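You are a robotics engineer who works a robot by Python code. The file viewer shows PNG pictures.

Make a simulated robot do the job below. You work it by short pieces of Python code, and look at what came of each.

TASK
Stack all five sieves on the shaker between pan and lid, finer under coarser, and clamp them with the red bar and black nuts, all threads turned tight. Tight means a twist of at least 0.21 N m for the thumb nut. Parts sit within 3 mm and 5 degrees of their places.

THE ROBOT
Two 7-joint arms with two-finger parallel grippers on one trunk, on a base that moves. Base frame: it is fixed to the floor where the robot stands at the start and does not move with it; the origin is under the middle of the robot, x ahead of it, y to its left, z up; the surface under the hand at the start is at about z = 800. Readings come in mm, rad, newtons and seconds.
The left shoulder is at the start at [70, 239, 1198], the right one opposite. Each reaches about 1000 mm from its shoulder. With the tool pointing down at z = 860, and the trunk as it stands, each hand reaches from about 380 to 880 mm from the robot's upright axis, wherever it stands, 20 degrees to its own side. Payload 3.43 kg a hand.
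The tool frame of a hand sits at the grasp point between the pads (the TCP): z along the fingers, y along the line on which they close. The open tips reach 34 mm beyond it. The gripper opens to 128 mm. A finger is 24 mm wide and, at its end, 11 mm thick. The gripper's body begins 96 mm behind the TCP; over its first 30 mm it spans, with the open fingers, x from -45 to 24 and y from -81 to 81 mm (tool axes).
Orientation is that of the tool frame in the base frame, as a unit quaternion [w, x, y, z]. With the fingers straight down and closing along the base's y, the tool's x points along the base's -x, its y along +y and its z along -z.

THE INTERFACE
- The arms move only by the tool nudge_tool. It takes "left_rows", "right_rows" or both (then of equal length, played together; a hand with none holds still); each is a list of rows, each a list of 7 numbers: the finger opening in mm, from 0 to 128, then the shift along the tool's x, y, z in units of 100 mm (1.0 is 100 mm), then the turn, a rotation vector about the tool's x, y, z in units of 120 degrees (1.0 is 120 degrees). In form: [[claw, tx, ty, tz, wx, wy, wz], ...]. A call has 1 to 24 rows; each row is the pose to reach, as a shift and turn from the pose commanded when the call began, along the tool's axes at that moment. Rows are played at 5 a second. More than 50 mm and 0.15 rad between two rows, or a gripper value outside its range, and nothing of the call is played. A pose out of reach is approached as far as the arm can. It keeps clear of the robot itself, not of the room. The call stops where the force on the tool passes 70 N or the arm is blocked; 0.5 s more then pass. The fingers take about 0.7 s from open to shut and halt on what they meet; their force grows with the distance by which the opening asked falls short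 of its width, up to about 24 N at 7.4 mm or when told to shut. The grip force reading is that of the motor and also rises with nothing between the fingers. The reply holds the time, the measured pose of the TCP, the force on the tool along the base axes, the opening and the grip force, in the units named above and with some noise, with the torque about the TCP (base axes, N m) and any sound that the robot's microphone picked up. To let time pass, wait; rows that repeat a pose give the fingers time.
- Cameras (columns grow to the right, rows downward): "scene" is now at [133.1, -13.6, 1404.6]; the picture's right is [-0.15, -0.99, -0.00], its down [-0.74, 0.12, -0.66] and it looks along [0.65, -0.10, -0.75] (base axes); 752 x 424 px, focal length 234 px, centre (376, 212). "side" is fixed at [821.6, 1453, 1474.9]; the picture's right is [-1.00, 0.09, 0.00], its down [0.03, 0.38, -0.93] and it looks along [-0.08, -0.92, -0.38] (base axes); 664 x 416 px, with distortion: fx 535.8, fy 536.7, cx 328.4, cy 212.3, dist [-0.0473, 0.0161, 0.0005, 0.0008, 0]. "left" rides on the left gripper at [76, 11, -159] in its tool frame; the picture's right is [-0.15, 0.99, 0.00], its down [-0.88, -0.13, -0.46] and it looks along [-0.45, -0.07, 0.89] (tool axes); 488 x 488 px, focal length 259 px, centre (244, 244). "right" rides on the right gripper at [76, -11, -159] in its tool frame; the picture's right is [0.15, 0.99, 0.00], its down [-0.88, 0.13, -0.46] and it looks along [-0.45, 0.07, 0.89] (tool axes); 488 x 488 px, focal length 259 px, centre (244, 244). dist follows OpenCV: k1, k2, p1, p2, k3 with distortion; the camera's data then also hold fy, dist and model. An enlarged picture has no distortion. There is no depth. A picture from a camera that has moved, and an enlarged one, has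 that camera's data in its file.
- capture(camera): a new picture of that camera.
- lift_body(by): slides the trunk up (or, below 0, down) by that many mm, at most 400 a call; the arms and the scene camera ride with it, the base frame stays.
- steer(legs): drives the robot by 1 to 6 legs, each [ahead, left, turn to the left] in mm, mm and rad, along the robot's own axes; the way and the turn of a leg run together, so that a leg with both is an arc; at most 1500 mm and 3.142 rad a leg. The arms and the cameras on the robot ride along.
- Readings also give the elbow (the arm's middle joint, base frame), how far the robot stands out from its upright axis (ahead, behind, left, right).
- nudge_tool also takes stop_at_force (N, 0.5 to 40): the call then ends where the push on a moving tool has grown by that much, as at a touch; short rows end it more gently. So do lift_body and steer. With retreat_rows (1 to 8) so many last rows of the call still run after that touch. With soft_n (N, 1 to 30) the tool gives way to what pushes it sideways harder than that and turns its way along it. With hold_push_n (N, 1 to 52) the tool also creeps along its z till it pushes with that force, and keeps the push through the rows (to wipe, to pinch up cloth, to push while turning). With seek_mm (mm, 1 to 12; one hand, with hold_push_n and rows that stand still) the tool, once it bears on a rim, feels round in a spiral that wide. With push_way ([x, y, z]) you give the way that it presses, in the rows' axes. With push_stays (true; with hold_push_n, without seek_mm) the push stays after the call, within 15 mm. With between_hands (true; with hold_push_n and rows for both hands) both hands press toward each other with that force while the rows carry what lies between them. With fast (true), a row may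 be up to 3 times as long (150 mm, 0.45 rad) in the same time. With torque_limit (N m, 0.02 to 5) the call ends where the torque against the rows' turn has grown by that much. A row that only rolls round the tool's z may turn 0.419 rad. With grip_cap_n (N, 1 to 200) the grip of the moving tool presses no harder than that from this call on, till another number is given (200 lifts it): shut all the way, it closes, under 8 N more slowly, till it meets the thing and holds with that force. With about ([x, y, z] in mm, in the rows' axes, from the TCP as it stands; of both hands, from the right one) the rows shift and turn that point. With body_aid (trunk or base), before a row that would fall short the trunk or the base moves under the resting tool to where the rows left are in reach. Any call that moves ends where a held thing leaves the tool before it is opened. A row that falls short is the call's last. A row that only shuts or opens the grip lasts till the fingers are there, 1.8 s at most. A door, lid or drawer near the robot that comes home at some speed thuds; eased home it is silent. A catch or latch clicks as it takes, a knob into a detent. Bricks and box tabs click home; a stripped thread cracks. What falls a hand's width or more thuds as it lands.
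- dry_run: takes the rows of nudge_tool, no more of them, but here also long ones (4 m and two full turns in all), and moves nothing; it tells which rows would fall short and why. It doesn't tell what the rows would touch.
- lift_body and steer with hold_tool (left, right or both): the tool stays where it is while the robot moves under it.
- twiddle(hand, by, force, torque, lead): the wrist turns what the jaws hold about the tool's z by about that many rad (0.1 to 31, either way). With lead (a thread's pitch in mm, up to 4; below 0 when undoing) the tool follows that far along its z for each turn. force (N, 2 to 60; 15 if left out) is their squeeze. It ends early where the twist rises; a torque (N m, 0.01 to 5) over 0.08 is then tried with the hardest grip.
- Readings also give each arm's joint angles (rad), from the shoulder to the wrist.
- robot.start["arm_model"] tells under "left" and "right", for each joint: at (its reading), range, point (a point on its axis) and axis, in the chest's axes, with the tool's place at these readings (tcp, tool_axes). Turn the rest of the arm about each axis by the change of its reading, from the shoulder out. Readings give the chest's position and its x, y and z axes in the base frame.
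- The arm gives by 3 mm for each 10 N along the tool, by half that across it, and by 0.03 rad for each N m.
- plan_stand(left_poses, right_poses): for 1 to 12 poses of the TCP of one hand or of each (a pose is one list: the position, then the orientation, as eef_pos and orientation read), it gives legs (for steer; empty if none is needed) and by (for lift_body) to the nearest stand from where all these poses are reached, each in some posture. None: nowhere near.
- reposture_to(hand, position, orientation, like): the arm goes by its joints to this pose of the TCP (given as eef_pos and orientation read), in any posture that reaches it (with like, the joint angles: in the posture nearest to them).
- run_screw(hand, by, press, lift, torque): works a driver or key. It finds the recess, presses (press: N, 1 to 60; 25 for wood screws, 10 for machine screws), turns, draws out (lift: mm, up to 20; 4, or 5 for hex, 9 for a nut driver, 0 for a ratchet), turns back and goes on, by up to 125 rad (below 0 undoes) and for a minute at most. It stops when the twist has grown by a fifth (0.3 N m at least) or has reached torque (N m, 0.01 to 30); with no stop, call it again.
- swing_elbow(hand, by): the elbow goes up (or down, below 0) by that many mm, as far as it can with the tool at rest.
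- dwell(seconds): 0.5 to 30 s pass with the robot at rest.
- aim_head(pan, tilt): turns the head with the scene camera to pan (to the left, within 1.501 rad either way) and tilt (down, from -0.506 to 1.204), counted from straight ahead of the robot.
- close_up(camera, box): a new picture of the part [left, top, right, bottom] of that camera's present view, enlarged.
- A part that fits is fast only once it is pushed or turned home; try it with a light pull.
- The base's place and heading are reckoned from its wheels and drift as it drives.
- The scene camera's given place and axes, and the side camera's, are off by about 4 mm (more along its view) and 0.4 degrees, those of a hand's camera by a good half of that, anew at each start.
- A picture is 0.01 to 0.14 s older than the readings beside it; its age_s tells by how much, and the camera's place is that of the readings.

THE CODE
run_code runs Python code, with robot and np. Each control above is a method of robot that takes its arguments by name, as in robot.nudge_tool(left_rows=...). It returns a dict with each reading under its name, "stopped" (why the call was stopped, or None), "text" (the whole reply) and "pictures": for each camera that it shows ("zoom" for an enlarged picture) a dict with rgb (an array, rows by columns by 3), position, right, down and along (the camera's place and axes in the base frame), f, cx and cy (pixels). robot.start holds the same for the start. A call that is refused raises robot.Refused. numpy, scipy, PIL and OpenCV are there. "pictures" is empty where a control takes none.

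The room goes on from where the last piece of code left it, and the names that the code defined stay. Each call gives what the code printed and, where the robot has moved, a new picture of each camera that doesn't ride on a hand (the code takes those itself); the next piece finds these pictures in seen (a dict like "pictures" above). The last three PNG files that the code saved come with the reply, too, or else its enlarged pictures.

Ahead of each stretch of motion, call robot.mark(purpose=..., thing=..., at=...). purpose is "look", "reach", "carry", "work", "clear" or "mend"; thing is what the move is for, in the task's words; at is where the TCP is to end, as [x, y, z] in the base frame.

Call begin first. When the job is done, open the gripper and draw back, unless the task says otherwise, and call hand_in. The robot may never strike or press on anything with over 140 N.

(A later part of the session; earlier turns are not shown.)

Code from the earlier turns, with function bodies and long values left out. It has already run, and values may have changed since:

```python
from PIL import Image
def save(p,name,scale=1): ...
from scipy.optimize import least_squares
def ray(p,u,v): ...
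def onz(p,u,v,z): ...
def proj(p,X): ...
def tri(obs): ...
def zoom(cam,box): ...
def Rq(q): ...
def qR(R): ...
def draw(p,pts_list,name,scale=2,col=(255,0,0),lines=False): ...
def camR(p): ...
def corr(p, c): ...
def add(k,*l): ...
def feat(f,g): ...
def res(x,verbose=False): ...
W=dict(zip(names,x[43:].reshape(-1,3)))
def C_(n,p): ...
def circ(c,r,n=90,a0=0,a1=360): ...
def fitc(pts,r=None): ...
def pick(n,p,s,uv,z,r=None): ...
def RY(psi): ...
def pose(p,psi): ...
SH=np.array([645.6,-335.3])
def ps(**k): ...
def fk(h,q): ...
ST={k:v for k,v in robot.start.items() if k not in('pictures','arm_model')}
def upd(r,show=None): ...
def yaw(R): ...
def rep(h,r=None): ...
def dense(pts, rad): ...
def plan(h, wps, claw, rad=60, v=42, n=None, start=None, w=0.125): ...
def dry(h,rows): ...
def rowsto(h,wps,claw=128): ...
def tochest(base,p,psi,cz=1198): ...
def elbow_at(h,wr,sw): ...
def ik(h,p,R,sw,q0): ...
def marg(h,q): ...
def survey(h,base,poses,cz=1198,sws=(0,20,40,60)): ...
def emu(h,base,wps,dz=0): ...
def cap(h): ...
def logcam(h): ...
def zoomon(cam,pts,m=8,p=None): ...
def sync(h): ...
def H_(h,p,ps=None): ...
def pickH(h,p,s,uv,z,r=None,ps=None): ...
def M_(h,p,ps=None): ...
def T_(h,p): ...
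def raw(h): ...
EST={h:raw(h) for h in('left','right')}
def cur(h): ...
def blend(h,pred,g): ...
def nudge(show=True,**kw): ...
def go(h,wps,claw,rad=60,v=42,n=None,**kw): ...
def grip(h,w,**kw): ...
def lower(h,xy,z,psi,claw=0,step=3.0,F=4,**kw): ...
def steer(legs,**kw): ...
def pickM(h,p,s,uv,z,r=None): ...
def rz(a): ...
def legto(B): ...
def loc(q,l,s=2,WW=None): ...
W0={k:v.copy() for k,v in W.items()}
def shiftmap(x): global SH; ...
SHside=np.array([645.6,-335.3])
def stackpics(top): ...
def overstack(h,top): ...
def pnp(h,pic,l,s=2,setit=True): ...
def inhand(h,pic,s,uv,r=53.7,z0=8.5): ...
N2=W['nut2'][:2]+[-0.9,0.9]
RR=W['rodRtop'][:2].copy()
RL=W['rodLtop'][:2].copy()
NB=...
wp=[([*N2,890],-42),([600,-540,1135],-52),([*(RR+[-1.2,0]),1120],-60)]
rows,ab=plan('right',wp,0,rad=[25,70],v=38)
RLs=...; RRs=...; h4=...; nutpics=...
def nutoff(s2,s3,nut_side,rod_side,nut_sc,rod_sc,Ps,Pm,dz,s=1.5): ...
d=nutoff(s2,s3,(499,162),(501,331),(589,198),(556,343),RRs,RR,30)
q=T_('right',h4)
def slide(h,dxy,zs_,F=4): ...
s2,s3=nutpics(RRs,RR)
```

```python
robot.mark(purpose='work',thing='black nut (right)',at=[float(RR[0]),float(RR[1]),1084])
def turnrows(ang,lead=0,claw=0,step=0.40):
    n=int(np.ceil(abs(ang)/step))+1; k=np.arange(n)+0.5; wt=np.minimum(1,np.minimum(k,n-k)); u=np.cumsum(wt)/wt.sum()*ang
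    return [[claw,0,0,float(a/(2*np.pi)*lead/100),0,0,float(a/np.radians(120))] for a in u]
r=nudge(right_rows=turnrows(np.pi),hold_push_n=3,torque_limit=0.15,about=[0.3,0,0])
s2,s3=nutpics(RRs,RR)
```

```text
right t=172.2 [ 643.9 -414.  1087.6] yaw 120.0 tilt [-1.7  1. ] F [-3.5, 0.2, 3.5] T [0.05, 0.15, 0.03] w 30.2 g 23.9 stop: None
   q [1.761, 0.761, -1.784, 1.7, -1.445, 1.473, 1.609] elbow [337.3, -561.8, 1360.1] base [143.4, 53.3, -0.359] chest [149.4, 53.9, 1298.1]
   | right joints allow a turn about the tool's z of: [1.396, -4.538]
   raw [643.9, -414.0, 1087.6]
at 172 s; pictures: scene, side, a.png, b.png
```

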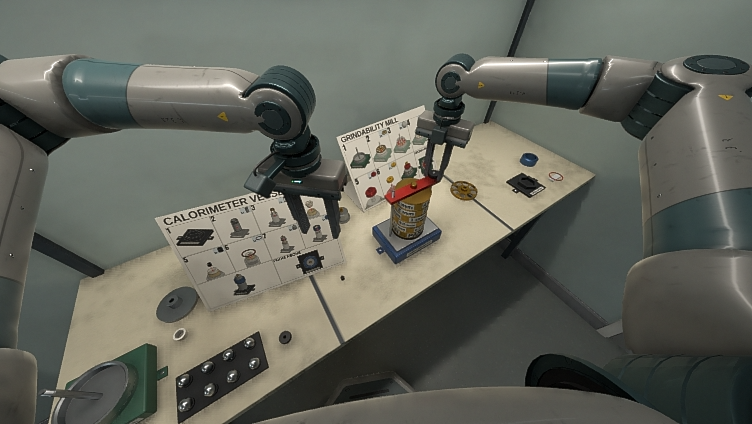

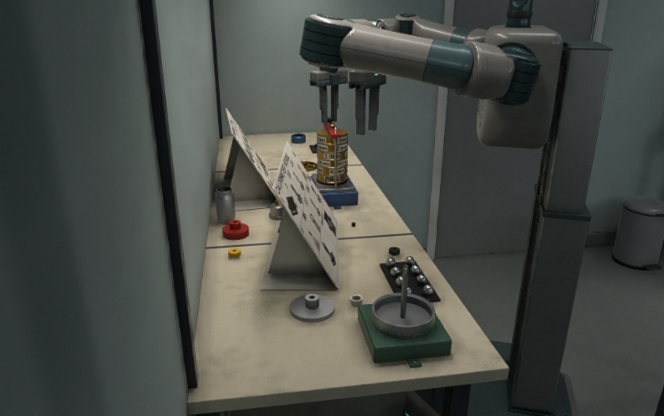

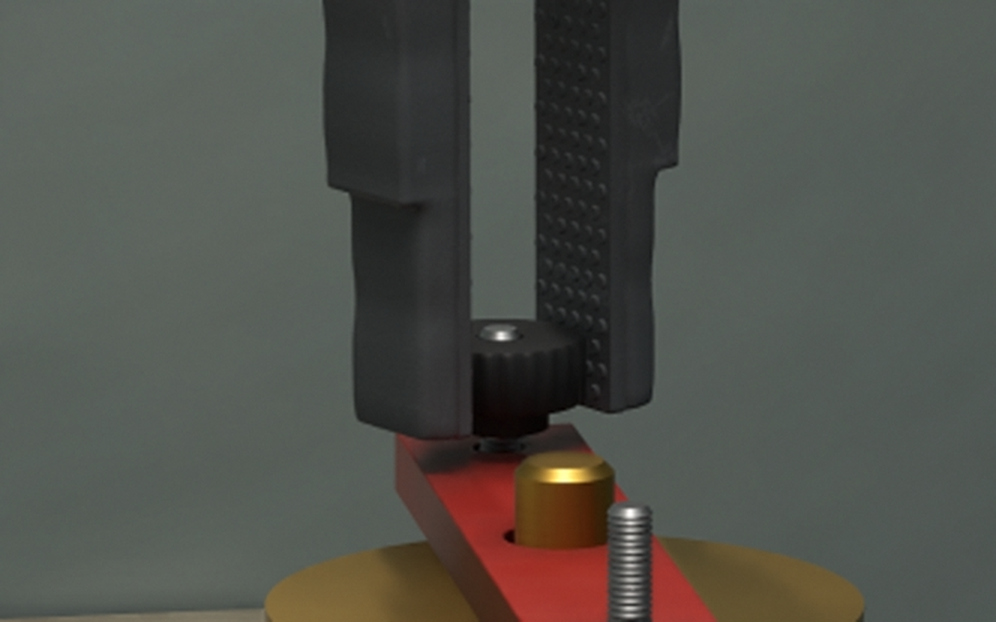

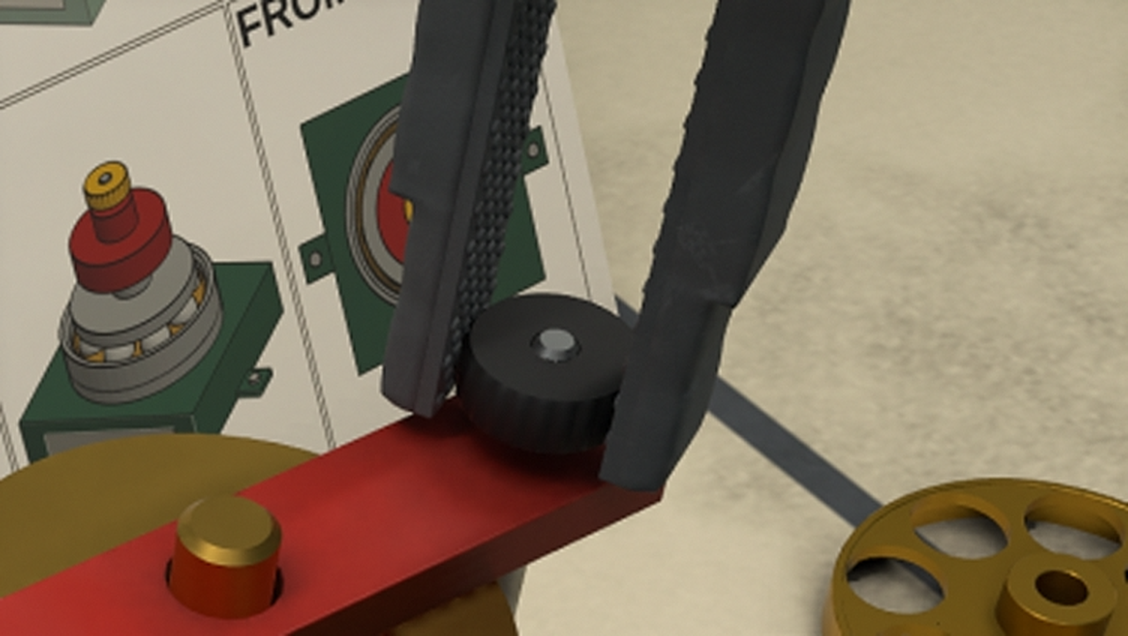

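```python
def twid(h,**kw):
    r=upd(robot.twiddle(hand=h,**kw)); EST[h]=raw(h); rep(h,r); return r
r=twid('right',by=19,lead=1.25,torque=0.08)
s2,s3=nutpics(RRs,RR)
```

```text
right t=217.9 [ 644.3 -414.5 1084.3] yaw 111.2 tilt [-2.2  3.9] F [0.4, 0.5, -0.5] T [-0.01, -0.01, 0.01] w 47.6 g 0.1 stop: None
   q [1.34, 0.731, -1.15, 1.7, -1.71, 1.85, 1.758] elbow [344.2, -556.7, 1234.8] base [143.4, 53.3, -0.359] chest [149.3, 53.8, 1297.5]
   | fingers rolled: 19.007
   | strokes: 7
at 218 s; pictures: scene, side, a.png, b.png
```

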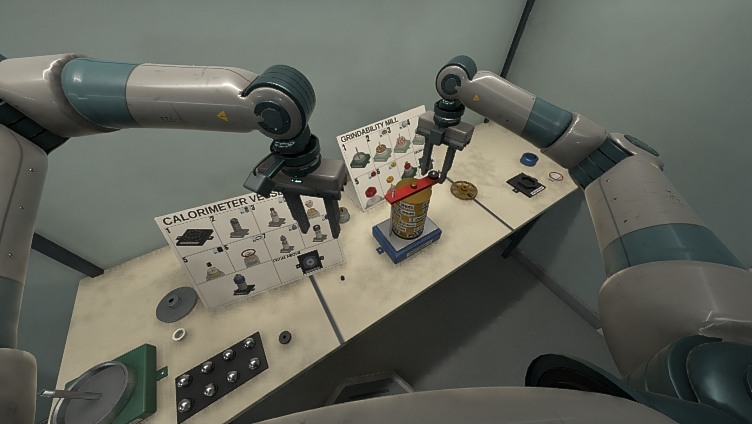

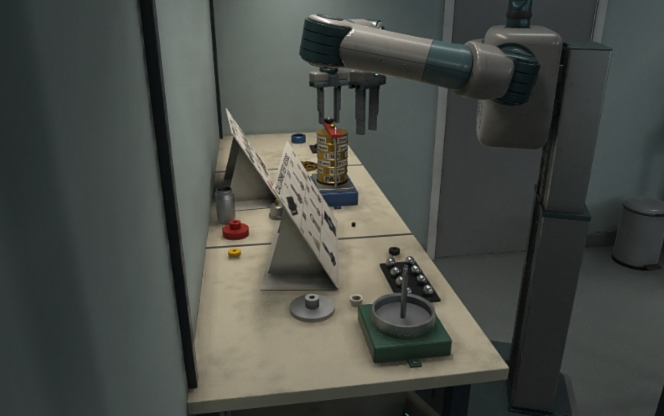

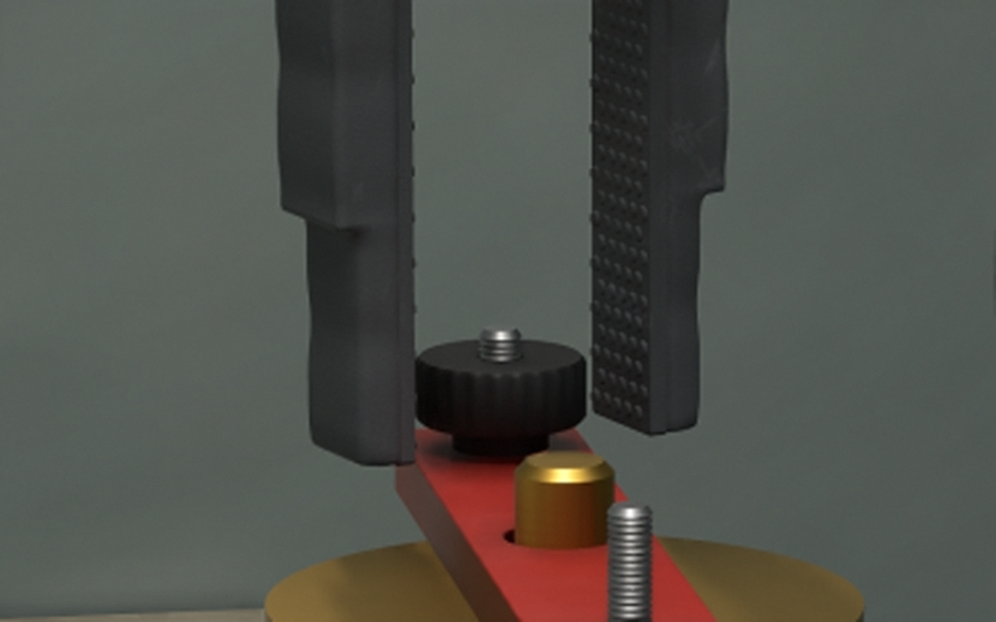

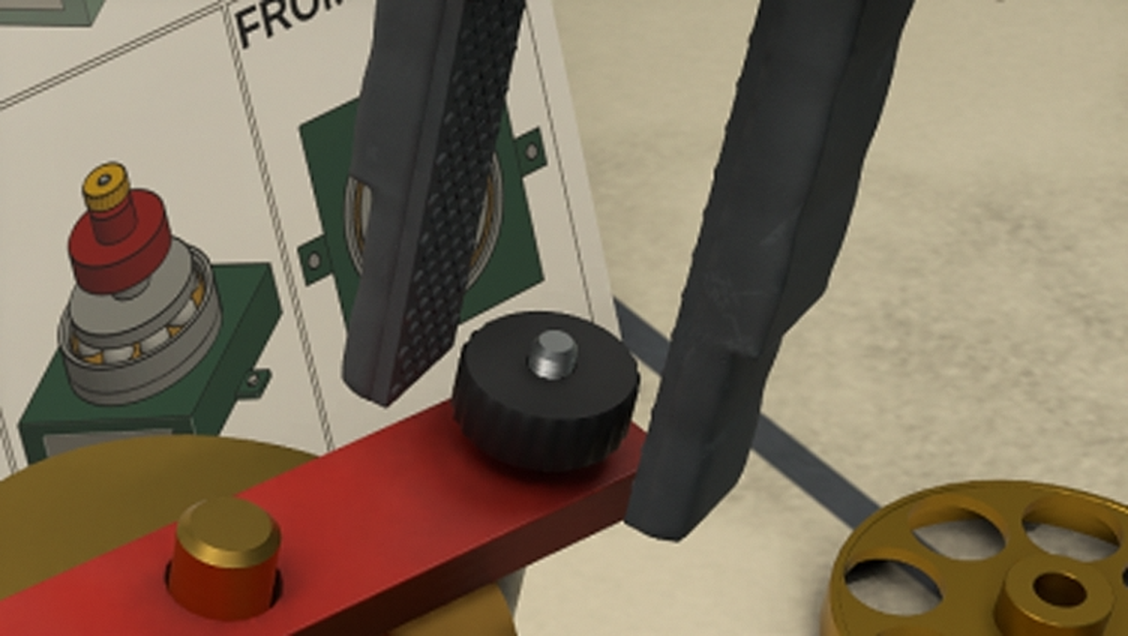

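```python
sb=zoomon('side',np.vstack([circ([*SHside,1020],75),circ([*SHside,1095],75)]),m=4)
r=twid('right',by=5,lead=1.25,torque=0.3)
s2,s3=nutpics(RRs,RR)
sa=zoomon('side',np.vstack([circ([*SHside,1020],75),circ([*SHside,1095],75)]),m=4)
Image.fromarray(np.hstack([sb['rgb'],sa['rgb']])).save('c.png')
```

```text
right t=241.4 [ 642.9 -414.6 1083.6] yaw -173.9 tilt [-8.7 13.6] F [0.0, 0.3, -1.4] T [-0.01, 0.02, 0.01] w 47.4 g 0.1 stop: it turns too hard, or the strokes slip, at about 0.24 N m
   q [1.335, 0.728, -1.143, 1.688, -1.707, 1.855, 0.442] elbow [348.3, -553.9, 1233.3] base [143.5, 53.3, -0.357] chest [149.4, 53.9, 1297.5]
   | fingers rolled: 4.294
   | strokes: 4
   | stopped: it turns too hard, or the strokes slip, at about 0.24 N m
at 241 s; pictures: scene, side, a.png, b.png, c.png
```

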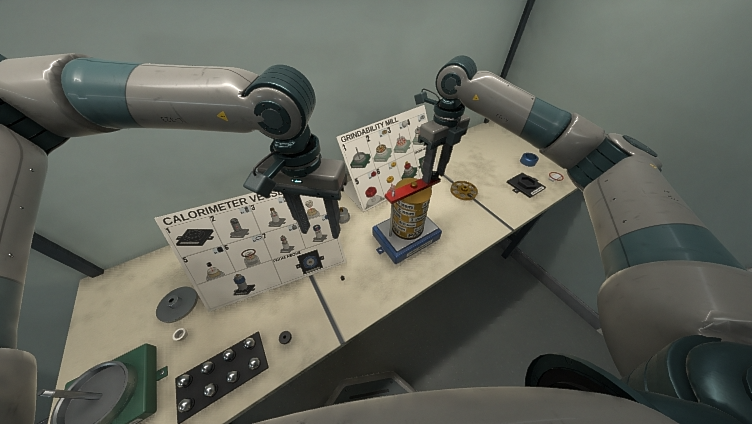

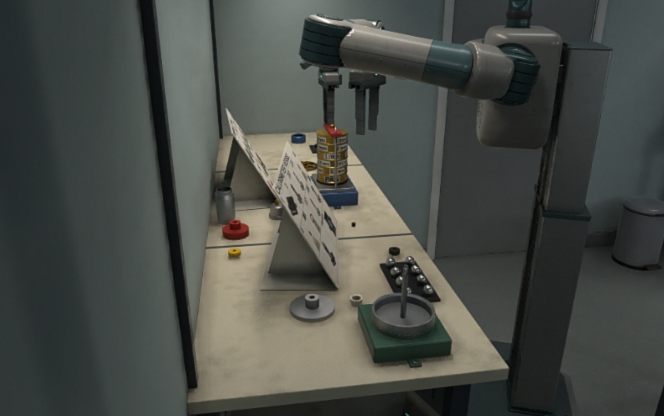

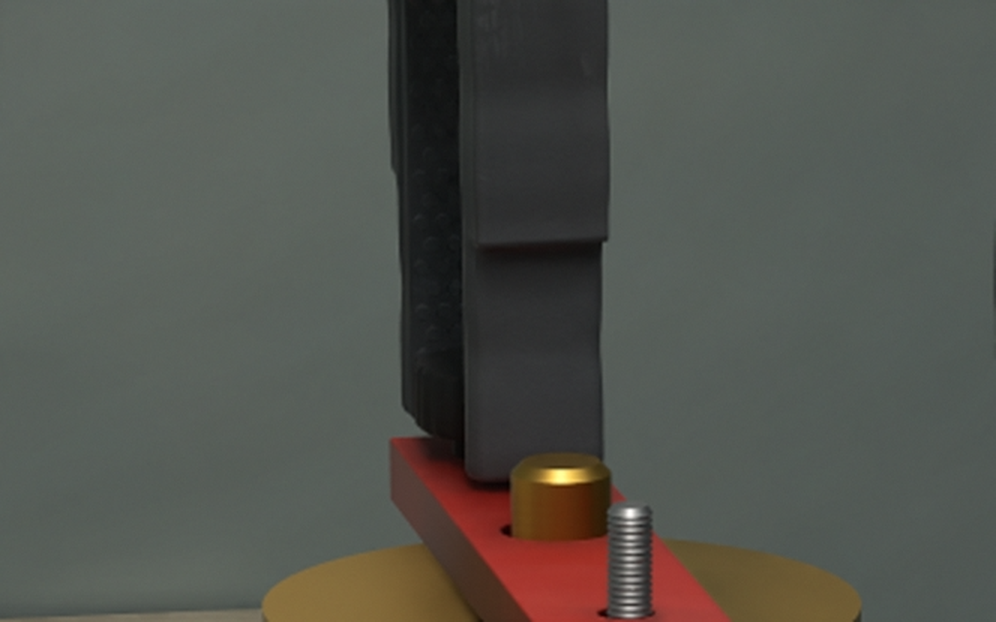

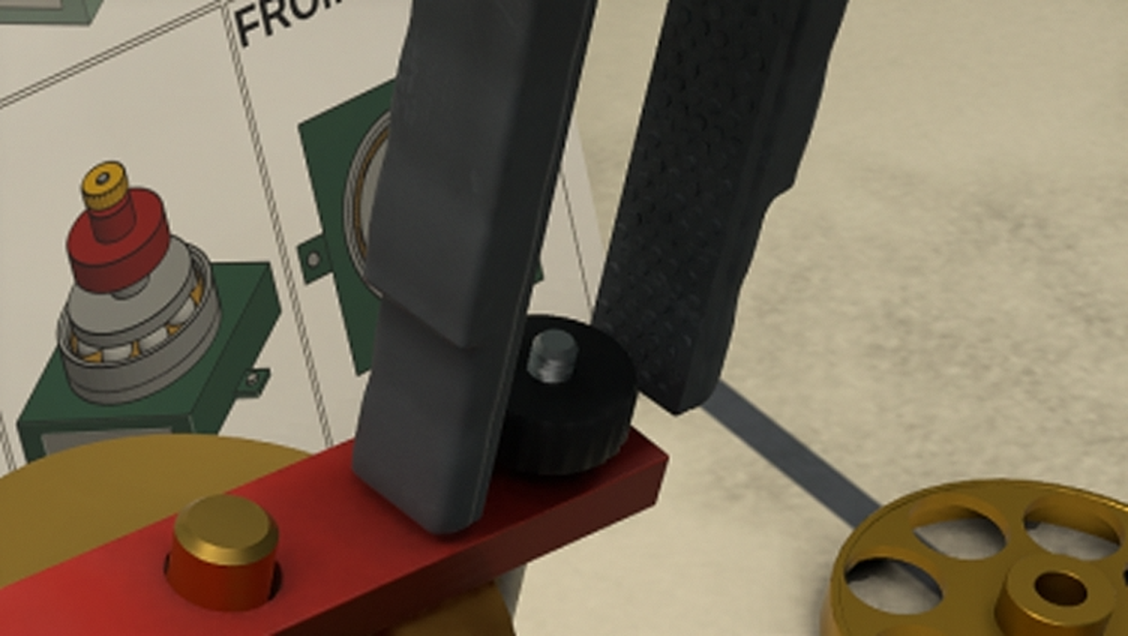

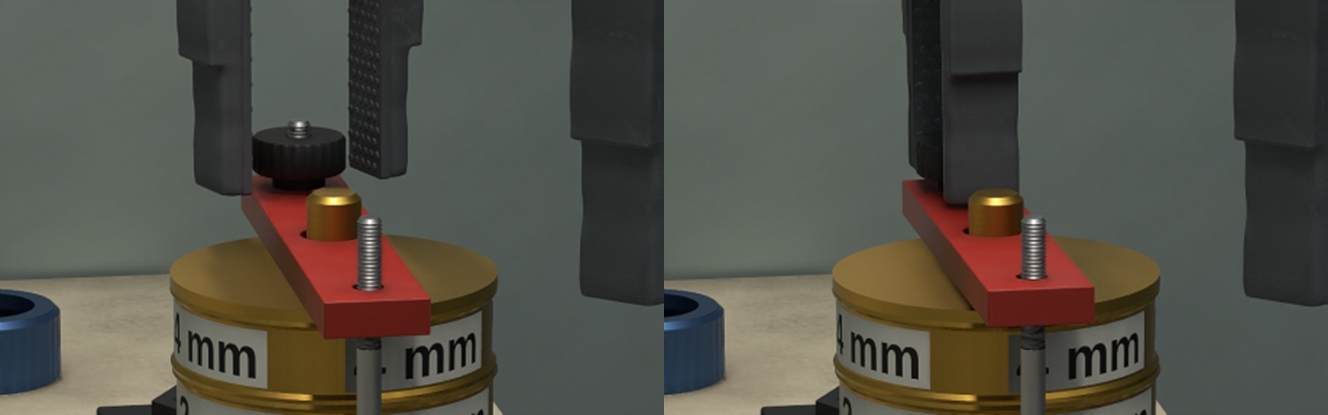

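```python
h3=zoom('right',NB['right']); t,R=cur('right')
z_=dict(h3); z_['rgb']=(255*(h3['rgb']/255.)**0.6).astype(np.uint8)
draw(T_('right',z_),[circ([0,0,t[2]-1063.7],15.6,24),circ([0,0,t[2]-1069.1],3,12)],'a.png',2)
print(r['text'])
```

```text
clock: 241.4
left_eef_pos: [574.2, -49.3, 1138.0]
left_orientation: [0.001, 0.341, 0.94, -0.001]
left_contact_force: [-0.1, 0.7, -0.7]
left_mean force: [0.12, -0.07, 0.35]
left_wrist_torque: [-0.03, 0.01, 0.01]
left_grip_width: 56.4
left_finger_force: 0.1
left_joint angles: [1.778, 0.431, -1.566, 2.194, -1.372, 1.532, -1.723]
left_elbow: [719.1, 259.0, 1381.1]
right_eef_pos: [642.9, -414.6, 1083.6]
right_orientation: [-0.007, 0.999, 0.053, -0.004]
right_contact_force: [0.0, 0.3, -1.4]
right_mean force: [0.37, -0.49, 0.28]
right_wrist_torque: [-0.01, 0.02, 0.01]
right_grip_width: 47.4
right_finger_force: 0.1
right_joint angles: [1.335, 0.728, -1.143, 1.688, -1.707, 1.855, 0.442]
right_elbow: [348.3, -553.9, 1233.3]
trunk travel left (down, up): [-779.0, 161.0]
robot x, y, heading: [143.5, 53.3, -0.357]
stands out: [723.0, 299.0, 450.0, 588.0]
chest position: [149.4, 53.9, 1297.5]
chest axes: [[0.937, -0.3493, -0.0044], [0.3493, 0.937, 0.0007], [0.0039, -0.0021, 1.0]]
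head pan, tilt: [-0.155, 0.848]
fingers rolled: 4.294
strokes: 4
stopped: it turns too hard, or the strokes slip, at about 0.24 N m
at 241 s; pictures: a.png
```

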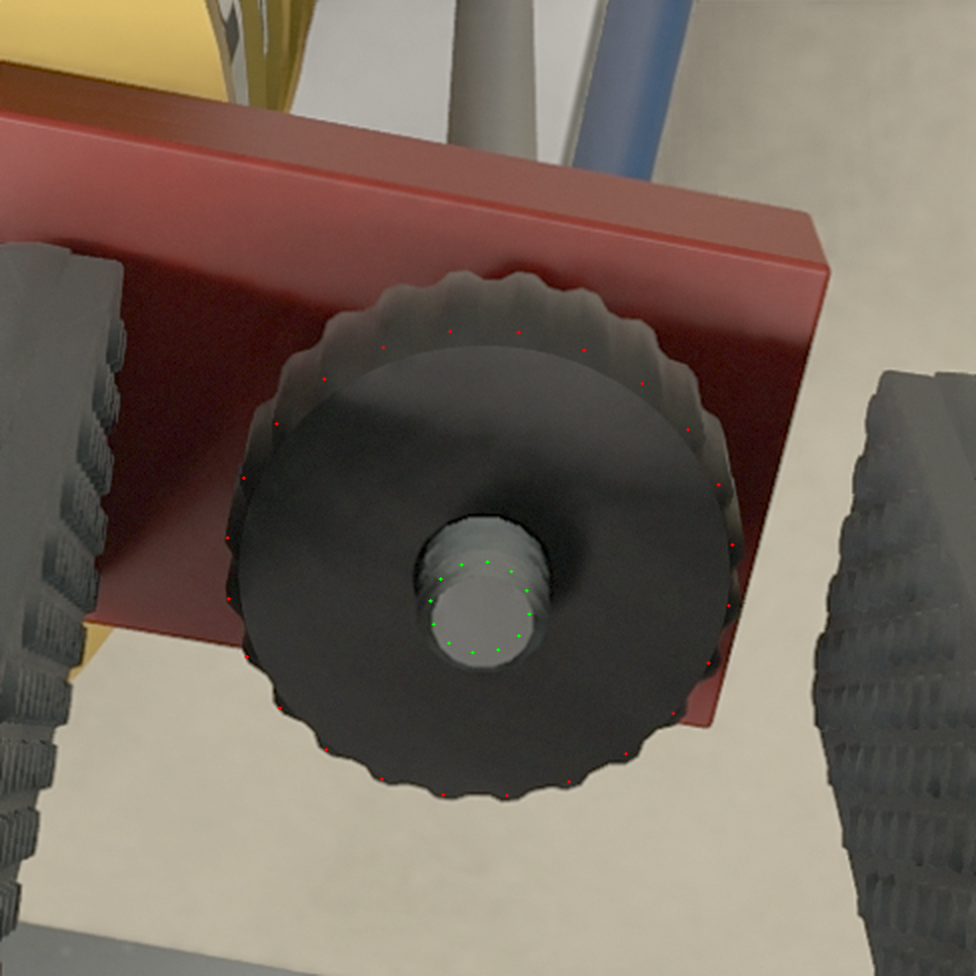

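```python
nutR_before=h3
t=cur('right')[0]
wp=[([t[0]+1,t[1],1132],-172),([625,-555,1130],-165)]
rows,ab=plan('right',wp,48,rad=18,v=36); txt=dry('right',rows); print(txt,ab)
if 'every row' in txt:
    robot.mark(purpose='clear',thing='black nut (right)',at=[625,-555,1130])
    r=nudge(right_rows=rows)
p=cap('scene'); m3=zoomon('scene',circ(W['nut1'],70),m=4,p=p); draw(C_('scene',m3),[circ(W['nut1'],15.6,20),W['nut1']],'a.png',1.5)
N1=W['nut1'][:2]+[-1.2,-0.3]; print(N1)
wpL=[([550,60,940],-40),([*N1,872],-40),([*N1,836.3],-40)]
rows,ab=plan('left',wpL,56,rad=[50,15],v=36); print(dry('left',rows),ab)
print(dry('left',rowsto('left',wpL+[([*N1,865],-40),([560,20,950],-40),([605,-150,1130],-50),([*RL,1120],-60),([*RL,1084],-60)],56)))
sa=zoomon('side',np.vstack([circ([*SHside,1020],75),circ([*SHside,1095],75)]),m=4); save(sa,'b.png',1.5)
s3=zoomon('scene',np.vstack([circ([*SH,1020],90),circ([*SH,1085],90)]),m=4); save(s3,'c.png',1.5)
```

```text
every row is in reach [[ 643.06 -414.6  1091.23 -173.62]
 [ 643.53 -414.6  1114.12 -172.71]
 [ 641.29 -433.99 1131.72 -171.03]
 [ 637.22 -464.24 1131.29 -169.53]
 [ 633.15 -494.49 1130.86 -168.02]
 [ 629.07 -524.75 1130.43 -166.51]
 [ 626.02 -547.44 1130.11 -165.38]
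 [ 625.   -555.   1130.   -165.  ]]
right t=244.2 [ 625.   -553.95 1130.32] yaw -165.1 tilt [-1.2 -1.6] F [-0.3, -0.6, -0.2] T [0.01, -0.01, -0.01] w 47.4 g 0.0 stop: None
   q [1.543, 0.89, -1.328, 1.471, -1.618, 1.791, -0.038] elbow [292.7, -589.1, 1301.0] base [143.4, 53.3, -0.359] chest [149.0, 53.4, 1297.1]
   | right joints allow a turn about the tool's z of: [2.967, -2.793]
   raw [625.0, -552.0, 1130.9]
[518.91 129.71]
every row is in reach [[ 573.22  -45.64 1130.84  -39.89]
 [ 570.6   -33.73 1109.32  -39.9 ]
 [ 567.11  -17.84 1080.63  -39.92]
 [ 563.62   -1.96 1051.94  -39.94]
 [ 560.13   13.92 1023.25  -39.95]
 [ 556.64   29.8   994.55  -39.97]
 [ 552.72   46.15  966.19  -39.99]
 [ 546.72   64.74  939.64  -40.  ]
 [ 538.52   85.54  915.42  -40.  ]
 [ 528.64  107.89  893.28  -40.  ]
 [ 519.76  127.8   869.03  -40.  ]
 [ 518.91  129.71  844.54  -40.  ]
 [ 518.91  129.71  836.3   -40.  ]]
every row is in reach
at 244 s; pictures: scene, side, a.png, b.png, c.png
```

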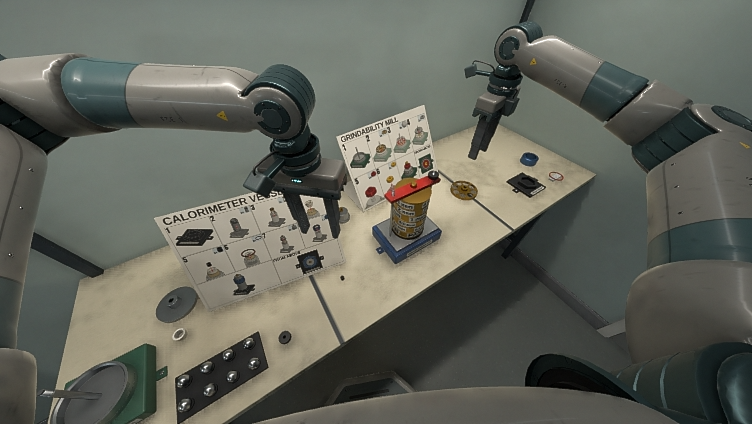

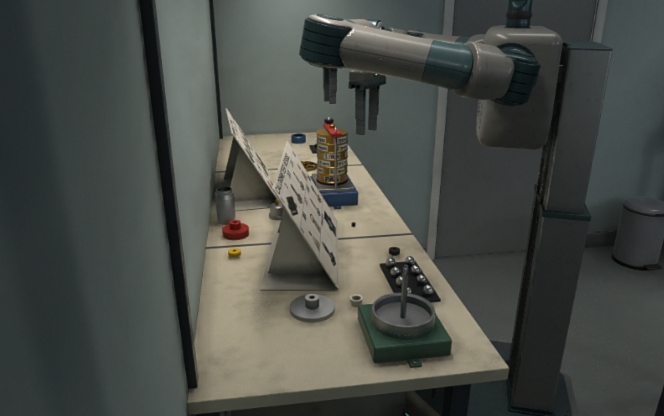

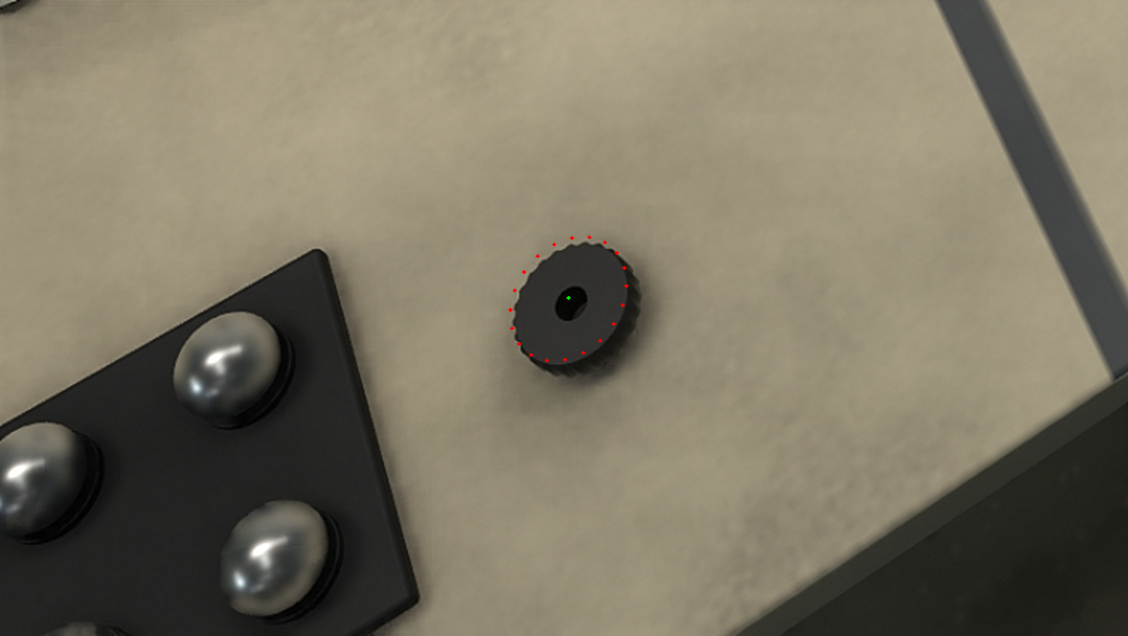

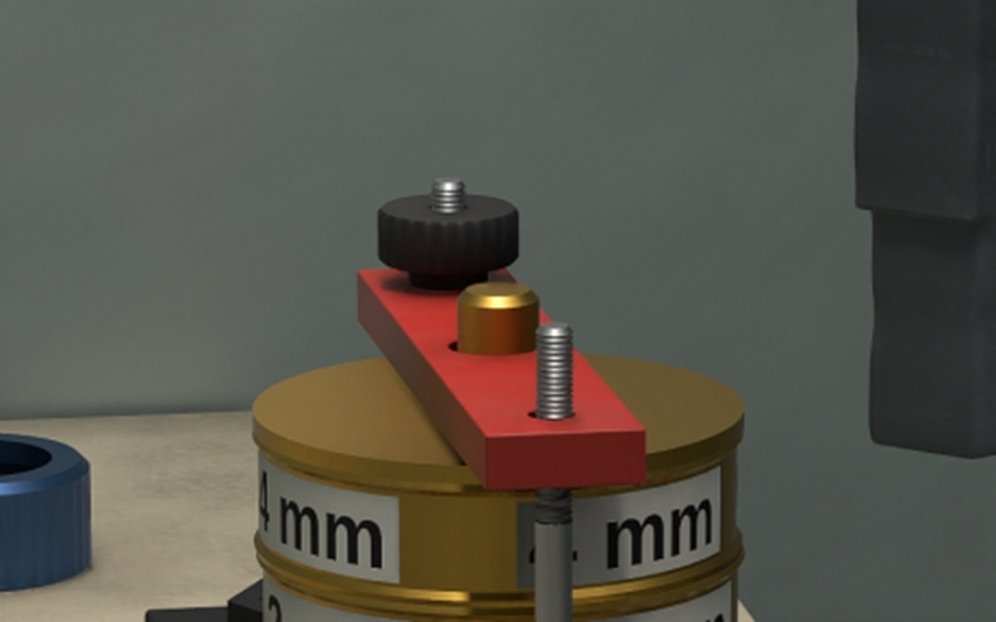

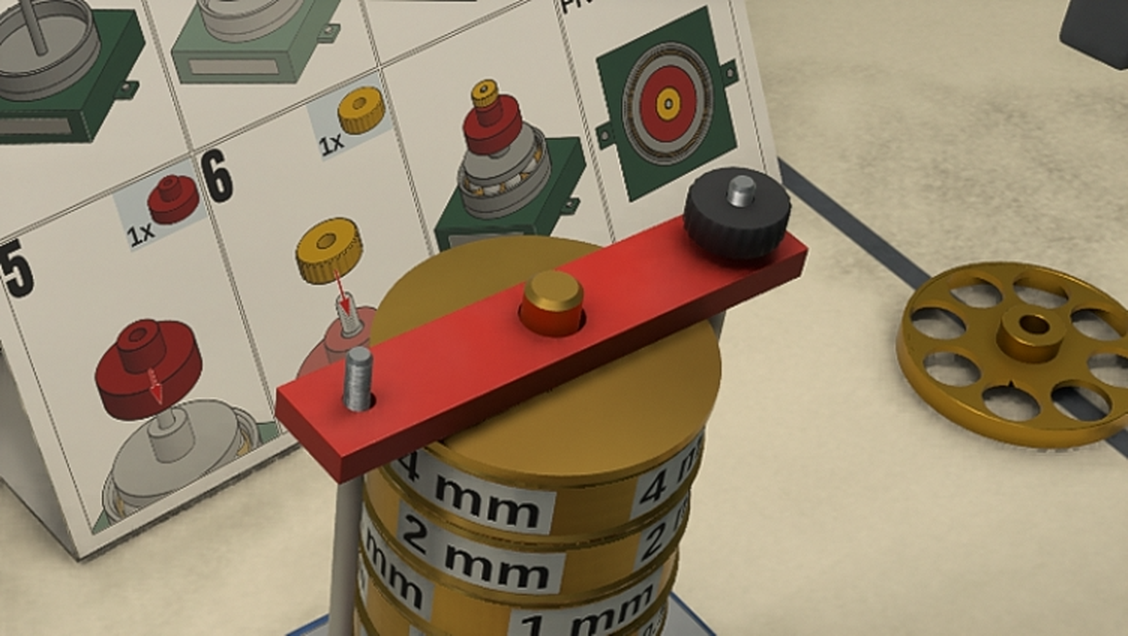

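```python
robot.mark(purpose='reach',thing='black nut (left)',at=[float(N1[0]),float(N1[1]),836])
r=go('left',[wpL[0],([*N1,868],-40)],56,rad=50,v=36)
h3=zoom('left',[195,155,285,245]); t,R=cur('left')
draw(T_('left',h3),[circ([0,0,t[2]-816],15.6,24),circ([0,0,t[2]-816],4.4,12)],'a.png',1.5)
```

```text
left t=247.7 [519.11 129.6  867.65] yaw -40.0 tilt [-0.2 -0.7] F [0.7, 0.9, -0.1] T [0.04, 0.01, -0.03] w 56.4 g 0.1 stop: None
   q [1.258, 0.791, -1.993, 2.484, -2.232, 1.379, -1.674] elbow [676.2, 414.8, 1188.7] base [143.4, 53.3, -0.357] chest [148.5, 53.8, 1299.0]
   | left joints allow a turn about the tool's z of: [1.571, -5.236]
   raw [519.5, 129.4, 867.0]
at 248 s; pictures: scene, side, a.png
```

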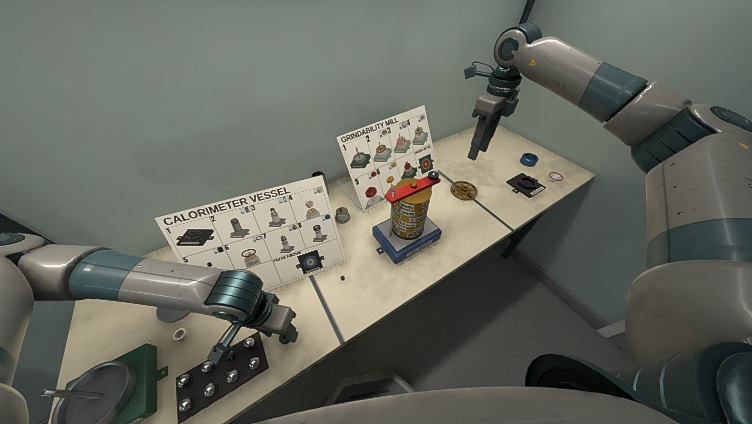

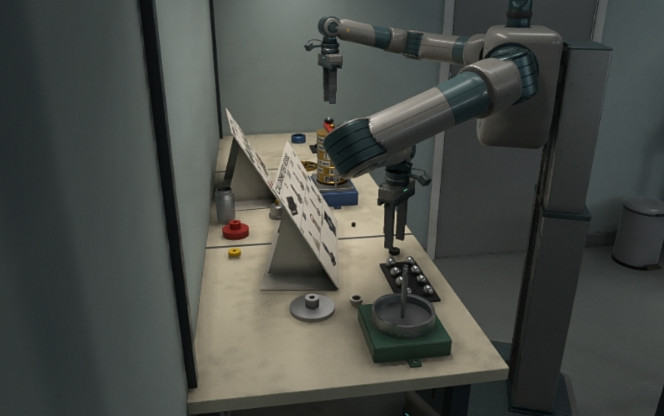

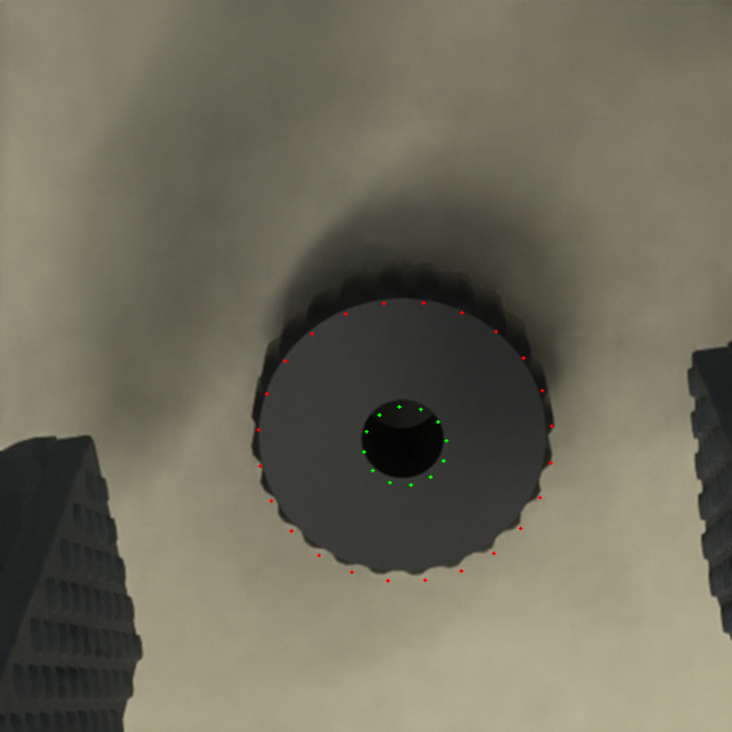

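```python
o=onz(T_('left',h3),402.5/1.5,439/1.5,t[2]-816); print(o)
N1=(t+R@o)[:2]
r=go('left',[([*N1,837],-40)],56,v=20)
r=grip('left',0)
h3=zoom('left',NB['left']); draw(T_('left',h3),[circ([0,0,21],15.6,24),circ([0,0,21],4.4,12)],'c.png',1.5)
wp=[([*N1,862],-40),([555,30,965],5),([605,-160,1132],80),([*(RL+[-1.0,0]),1120],120)]
rows,ab=plan('left',wp,0,rad=[12,50,50],v=40,w=0.14,n=24); txt=dry('left',rows); print(txt,ab)
mxa=np.abs(np.diff(ab[:,3])).max(); print(np.radians(mxa))
if 'every row' in txt and 27<ST['left_grip_width']<34 and np.radians(mxa)<0.149:
    robot.mark(purpose='carry',thing='black nut (left)',at=[float(RL[0]),float(RL[1]),1089])
    r=nudge(left_rows=rows)
    s2,s3=nutpics(RLs,RL)
```

```text
[ 0.85 -0.17 51.65]
left t=249.0 [518.61 130.16 836.62] yaw -40.0 tilt [-0.2 -0.7] F [-0.2, -0.3, 0.0] T [0.01, -0.04, -0.02] w 56.4 g 0.0 stop: None
   q [1.201, 0.787, -2.016, 2.428, -2.3, 1.347, -1.693] elbow [672.3, 418.6, 1166.0] base [143.4, 53.3, -0.359] chest [148.5, 54.0, 1299.0]
   | left joints allow a turn about the tool's z of: [1.571, -5.236]
   raw [519.1, 130.5, 835.9]
left t=249.8 [518.85 129.65 836.99] yaw -40.0 tilt [ 0.3 -1.3] F [0.3, 0.2, 0.0] T [0.02, 0.01, 0.0] w 30.6 g 23.8 stop: None
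   q [1.199, 0.785, -2.014, 2.428, -2.299, 1.347, -1.693] elbow [670.2, 417.9, 1170.3] base [143.4, 53.3, -0.359] chest [148.5, 53.9, 1299.1]
   | left joints allow a turn about the tool's z of: [1.571, -5.236]
   raw [519.3, 128.7, 837.7]
every row is in reach [[ 518.66  129.77  846.39  -39.98]
 [ 520.35  124.51  867.24  -38.24]
 [ 525.92  109.32  883.29  -30.7 ]
 [ 532.05   92.58  900.53  -23.17]
 [ 538.19   75.84  917.78  -15.63]
 [ 544.34   59.01  935.09   -8.1 ]
 [ 550.77   40.31  953.72   -0.56]
 [ 556.96   20.63  972.5     6.97]
 [ 561.46    5.1   986.75   14.51]
 [ 566.36  -13.18 1002.95   22.04]
 [ 571.39  -32.27 1019.73   29.58]
 [ 576.41  -51.36 1036.51   37.11]
 [ 581.43  -70.45 1053.29   44.65]
 [ 586.46  -89.53 1070.06   52.18]
 [ 591.48 -108.62 1086.84   59.72]
 [ 596.47 -127.58 1103.33   67.25]
 [ 600.94 -144.2  1114.56   74.79]
 [ 605.97 -162.5  1122.53   82.32]
 [ 612.69 -186.36 1127.2    89.86]
 [ 618.89 -207.96 1126.78   97.39]
 [ 624.91 -228.73 1124.52  104.93]
 [ 630.93 -249.5  1122.26  112.46]
 [ 635.44 -265.08 1120.57  118.12]
 [ 636.95 -270.28 1120.    120.  ]]
0.131510869289987
left t=255.4 [ 636.23 -270.7  1119.79] yaw 119.9 tilt [-0.3  1. ] F [-0.3, 0.1, 1.0] T [0.04, 0.0, 0.0] w 30.6 g 24.5 stop: None
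   q [1.637, -0.028, -1.491, 1.419, -1.52, 1.658, 0.759] elbow [679.1, 66.2, 1327.8] base [143.4, 53.3, -0.359] chest [149.0, 52.1, 1296.3]
   | left joints allow a turn about the tool's z of: [3.665, -2.269]
   raw [634.9, -271.5, 1119.4]
at 255 s; pictures: scene, side, c.png, a.png, b.png
```

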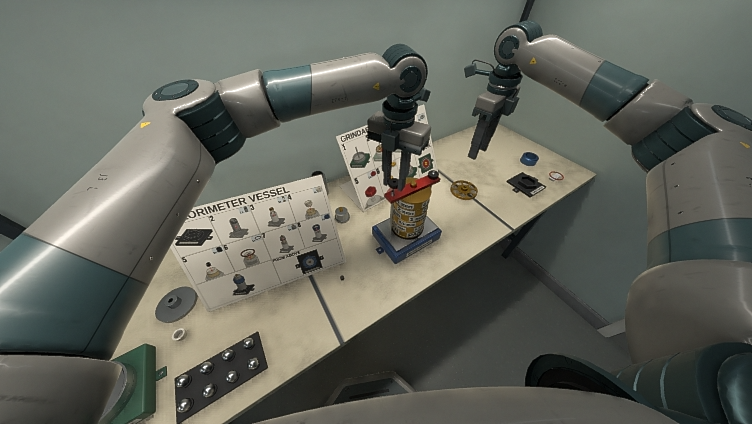

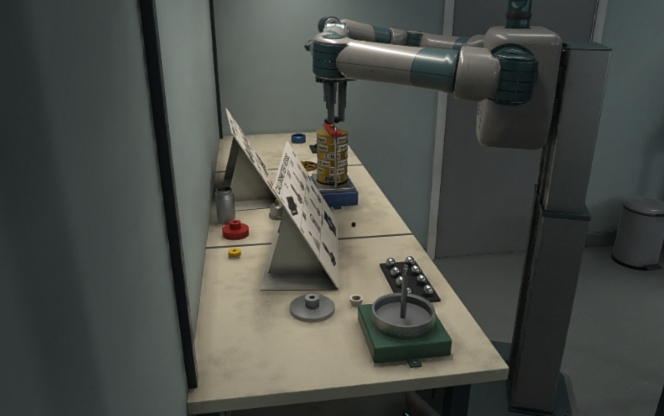

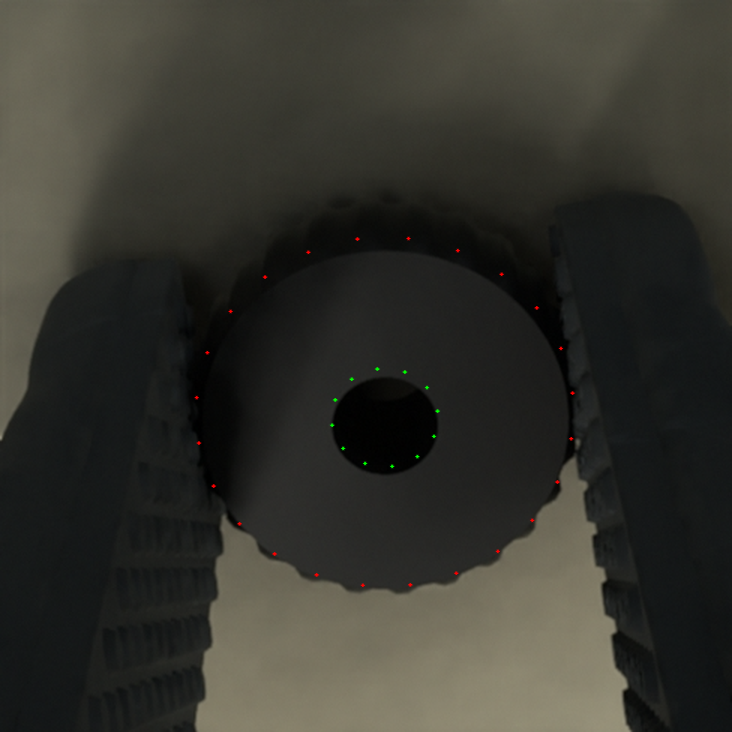

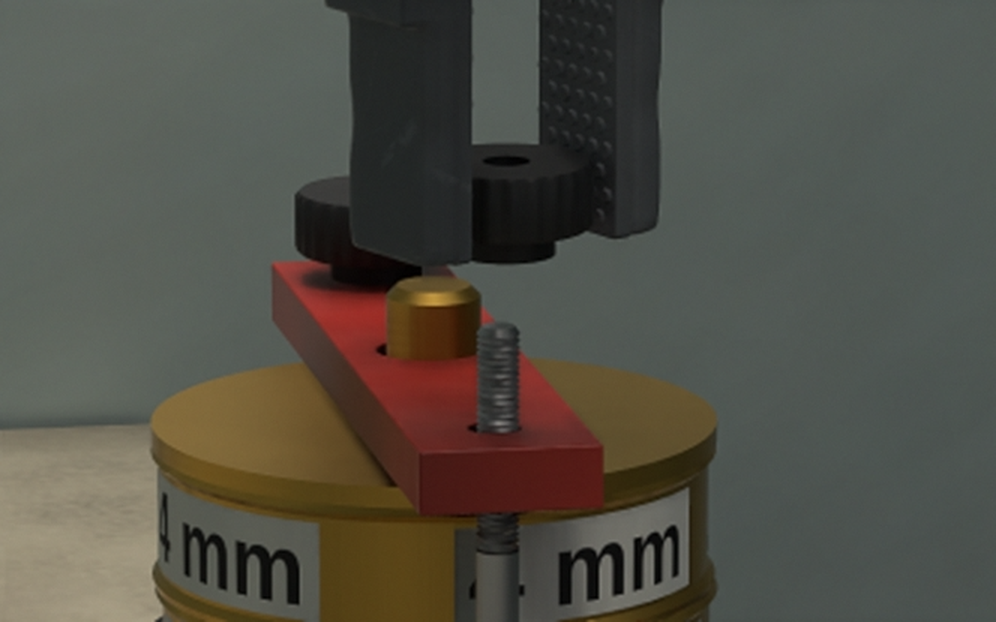

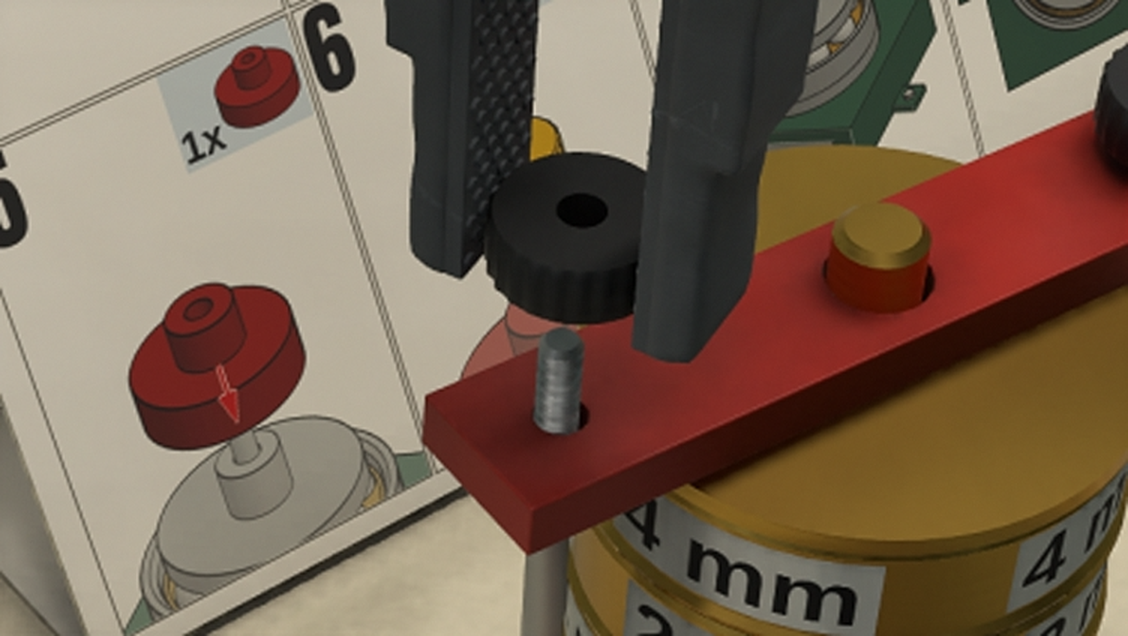

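```python
d=nutoff(s2,s3,(506.5,160),(499,325),(582,210),(562,340),RLs,RL,30)
assert np.linalg.norm(d[:2])<3
r=slide('left',-d[:2],[2.5,5,7.5]+list(range(10,36,2)))
s2,s3=nutpics(RLs,RL)
```

```text
nut top - rod top [-1.39 -1.33 30.26] [-0.24 -0.28  0.04  0.33]
left t=259.2 [ 637.4 -270.6 1089. ] yaw 119.7 tilt [2.7 0.7] F [1.3, -2.9, 1.3] T [-0.05, -0.06, 0.02] w 30.6 g 24.3 stop: stopped in row 16 (left hand): the force on the tool changed by as much as was asked; the commanded pose now lies on the row's line, as far along as the tool got
   q [1.597, -0.021, -1.52, 1.435, -1.557, 1.623, 0.761] elbow [679.8, 69.7, 1310.5] base [143.4, 53.3, -0.357] chest [149.2, 51.8, 1296.3]
   | left joints allow a turn about the tool's z of: [3.665, -2.269]
   | stopped in row 16 (left hand): the force on the tool changed by as much as was asked; the commanded pose now lies on the row's line, as far along as the tool got
   raw [637.4, -270.6, 1089.0]
at 259 s; pictures: scene, side, a.png, b.png
```

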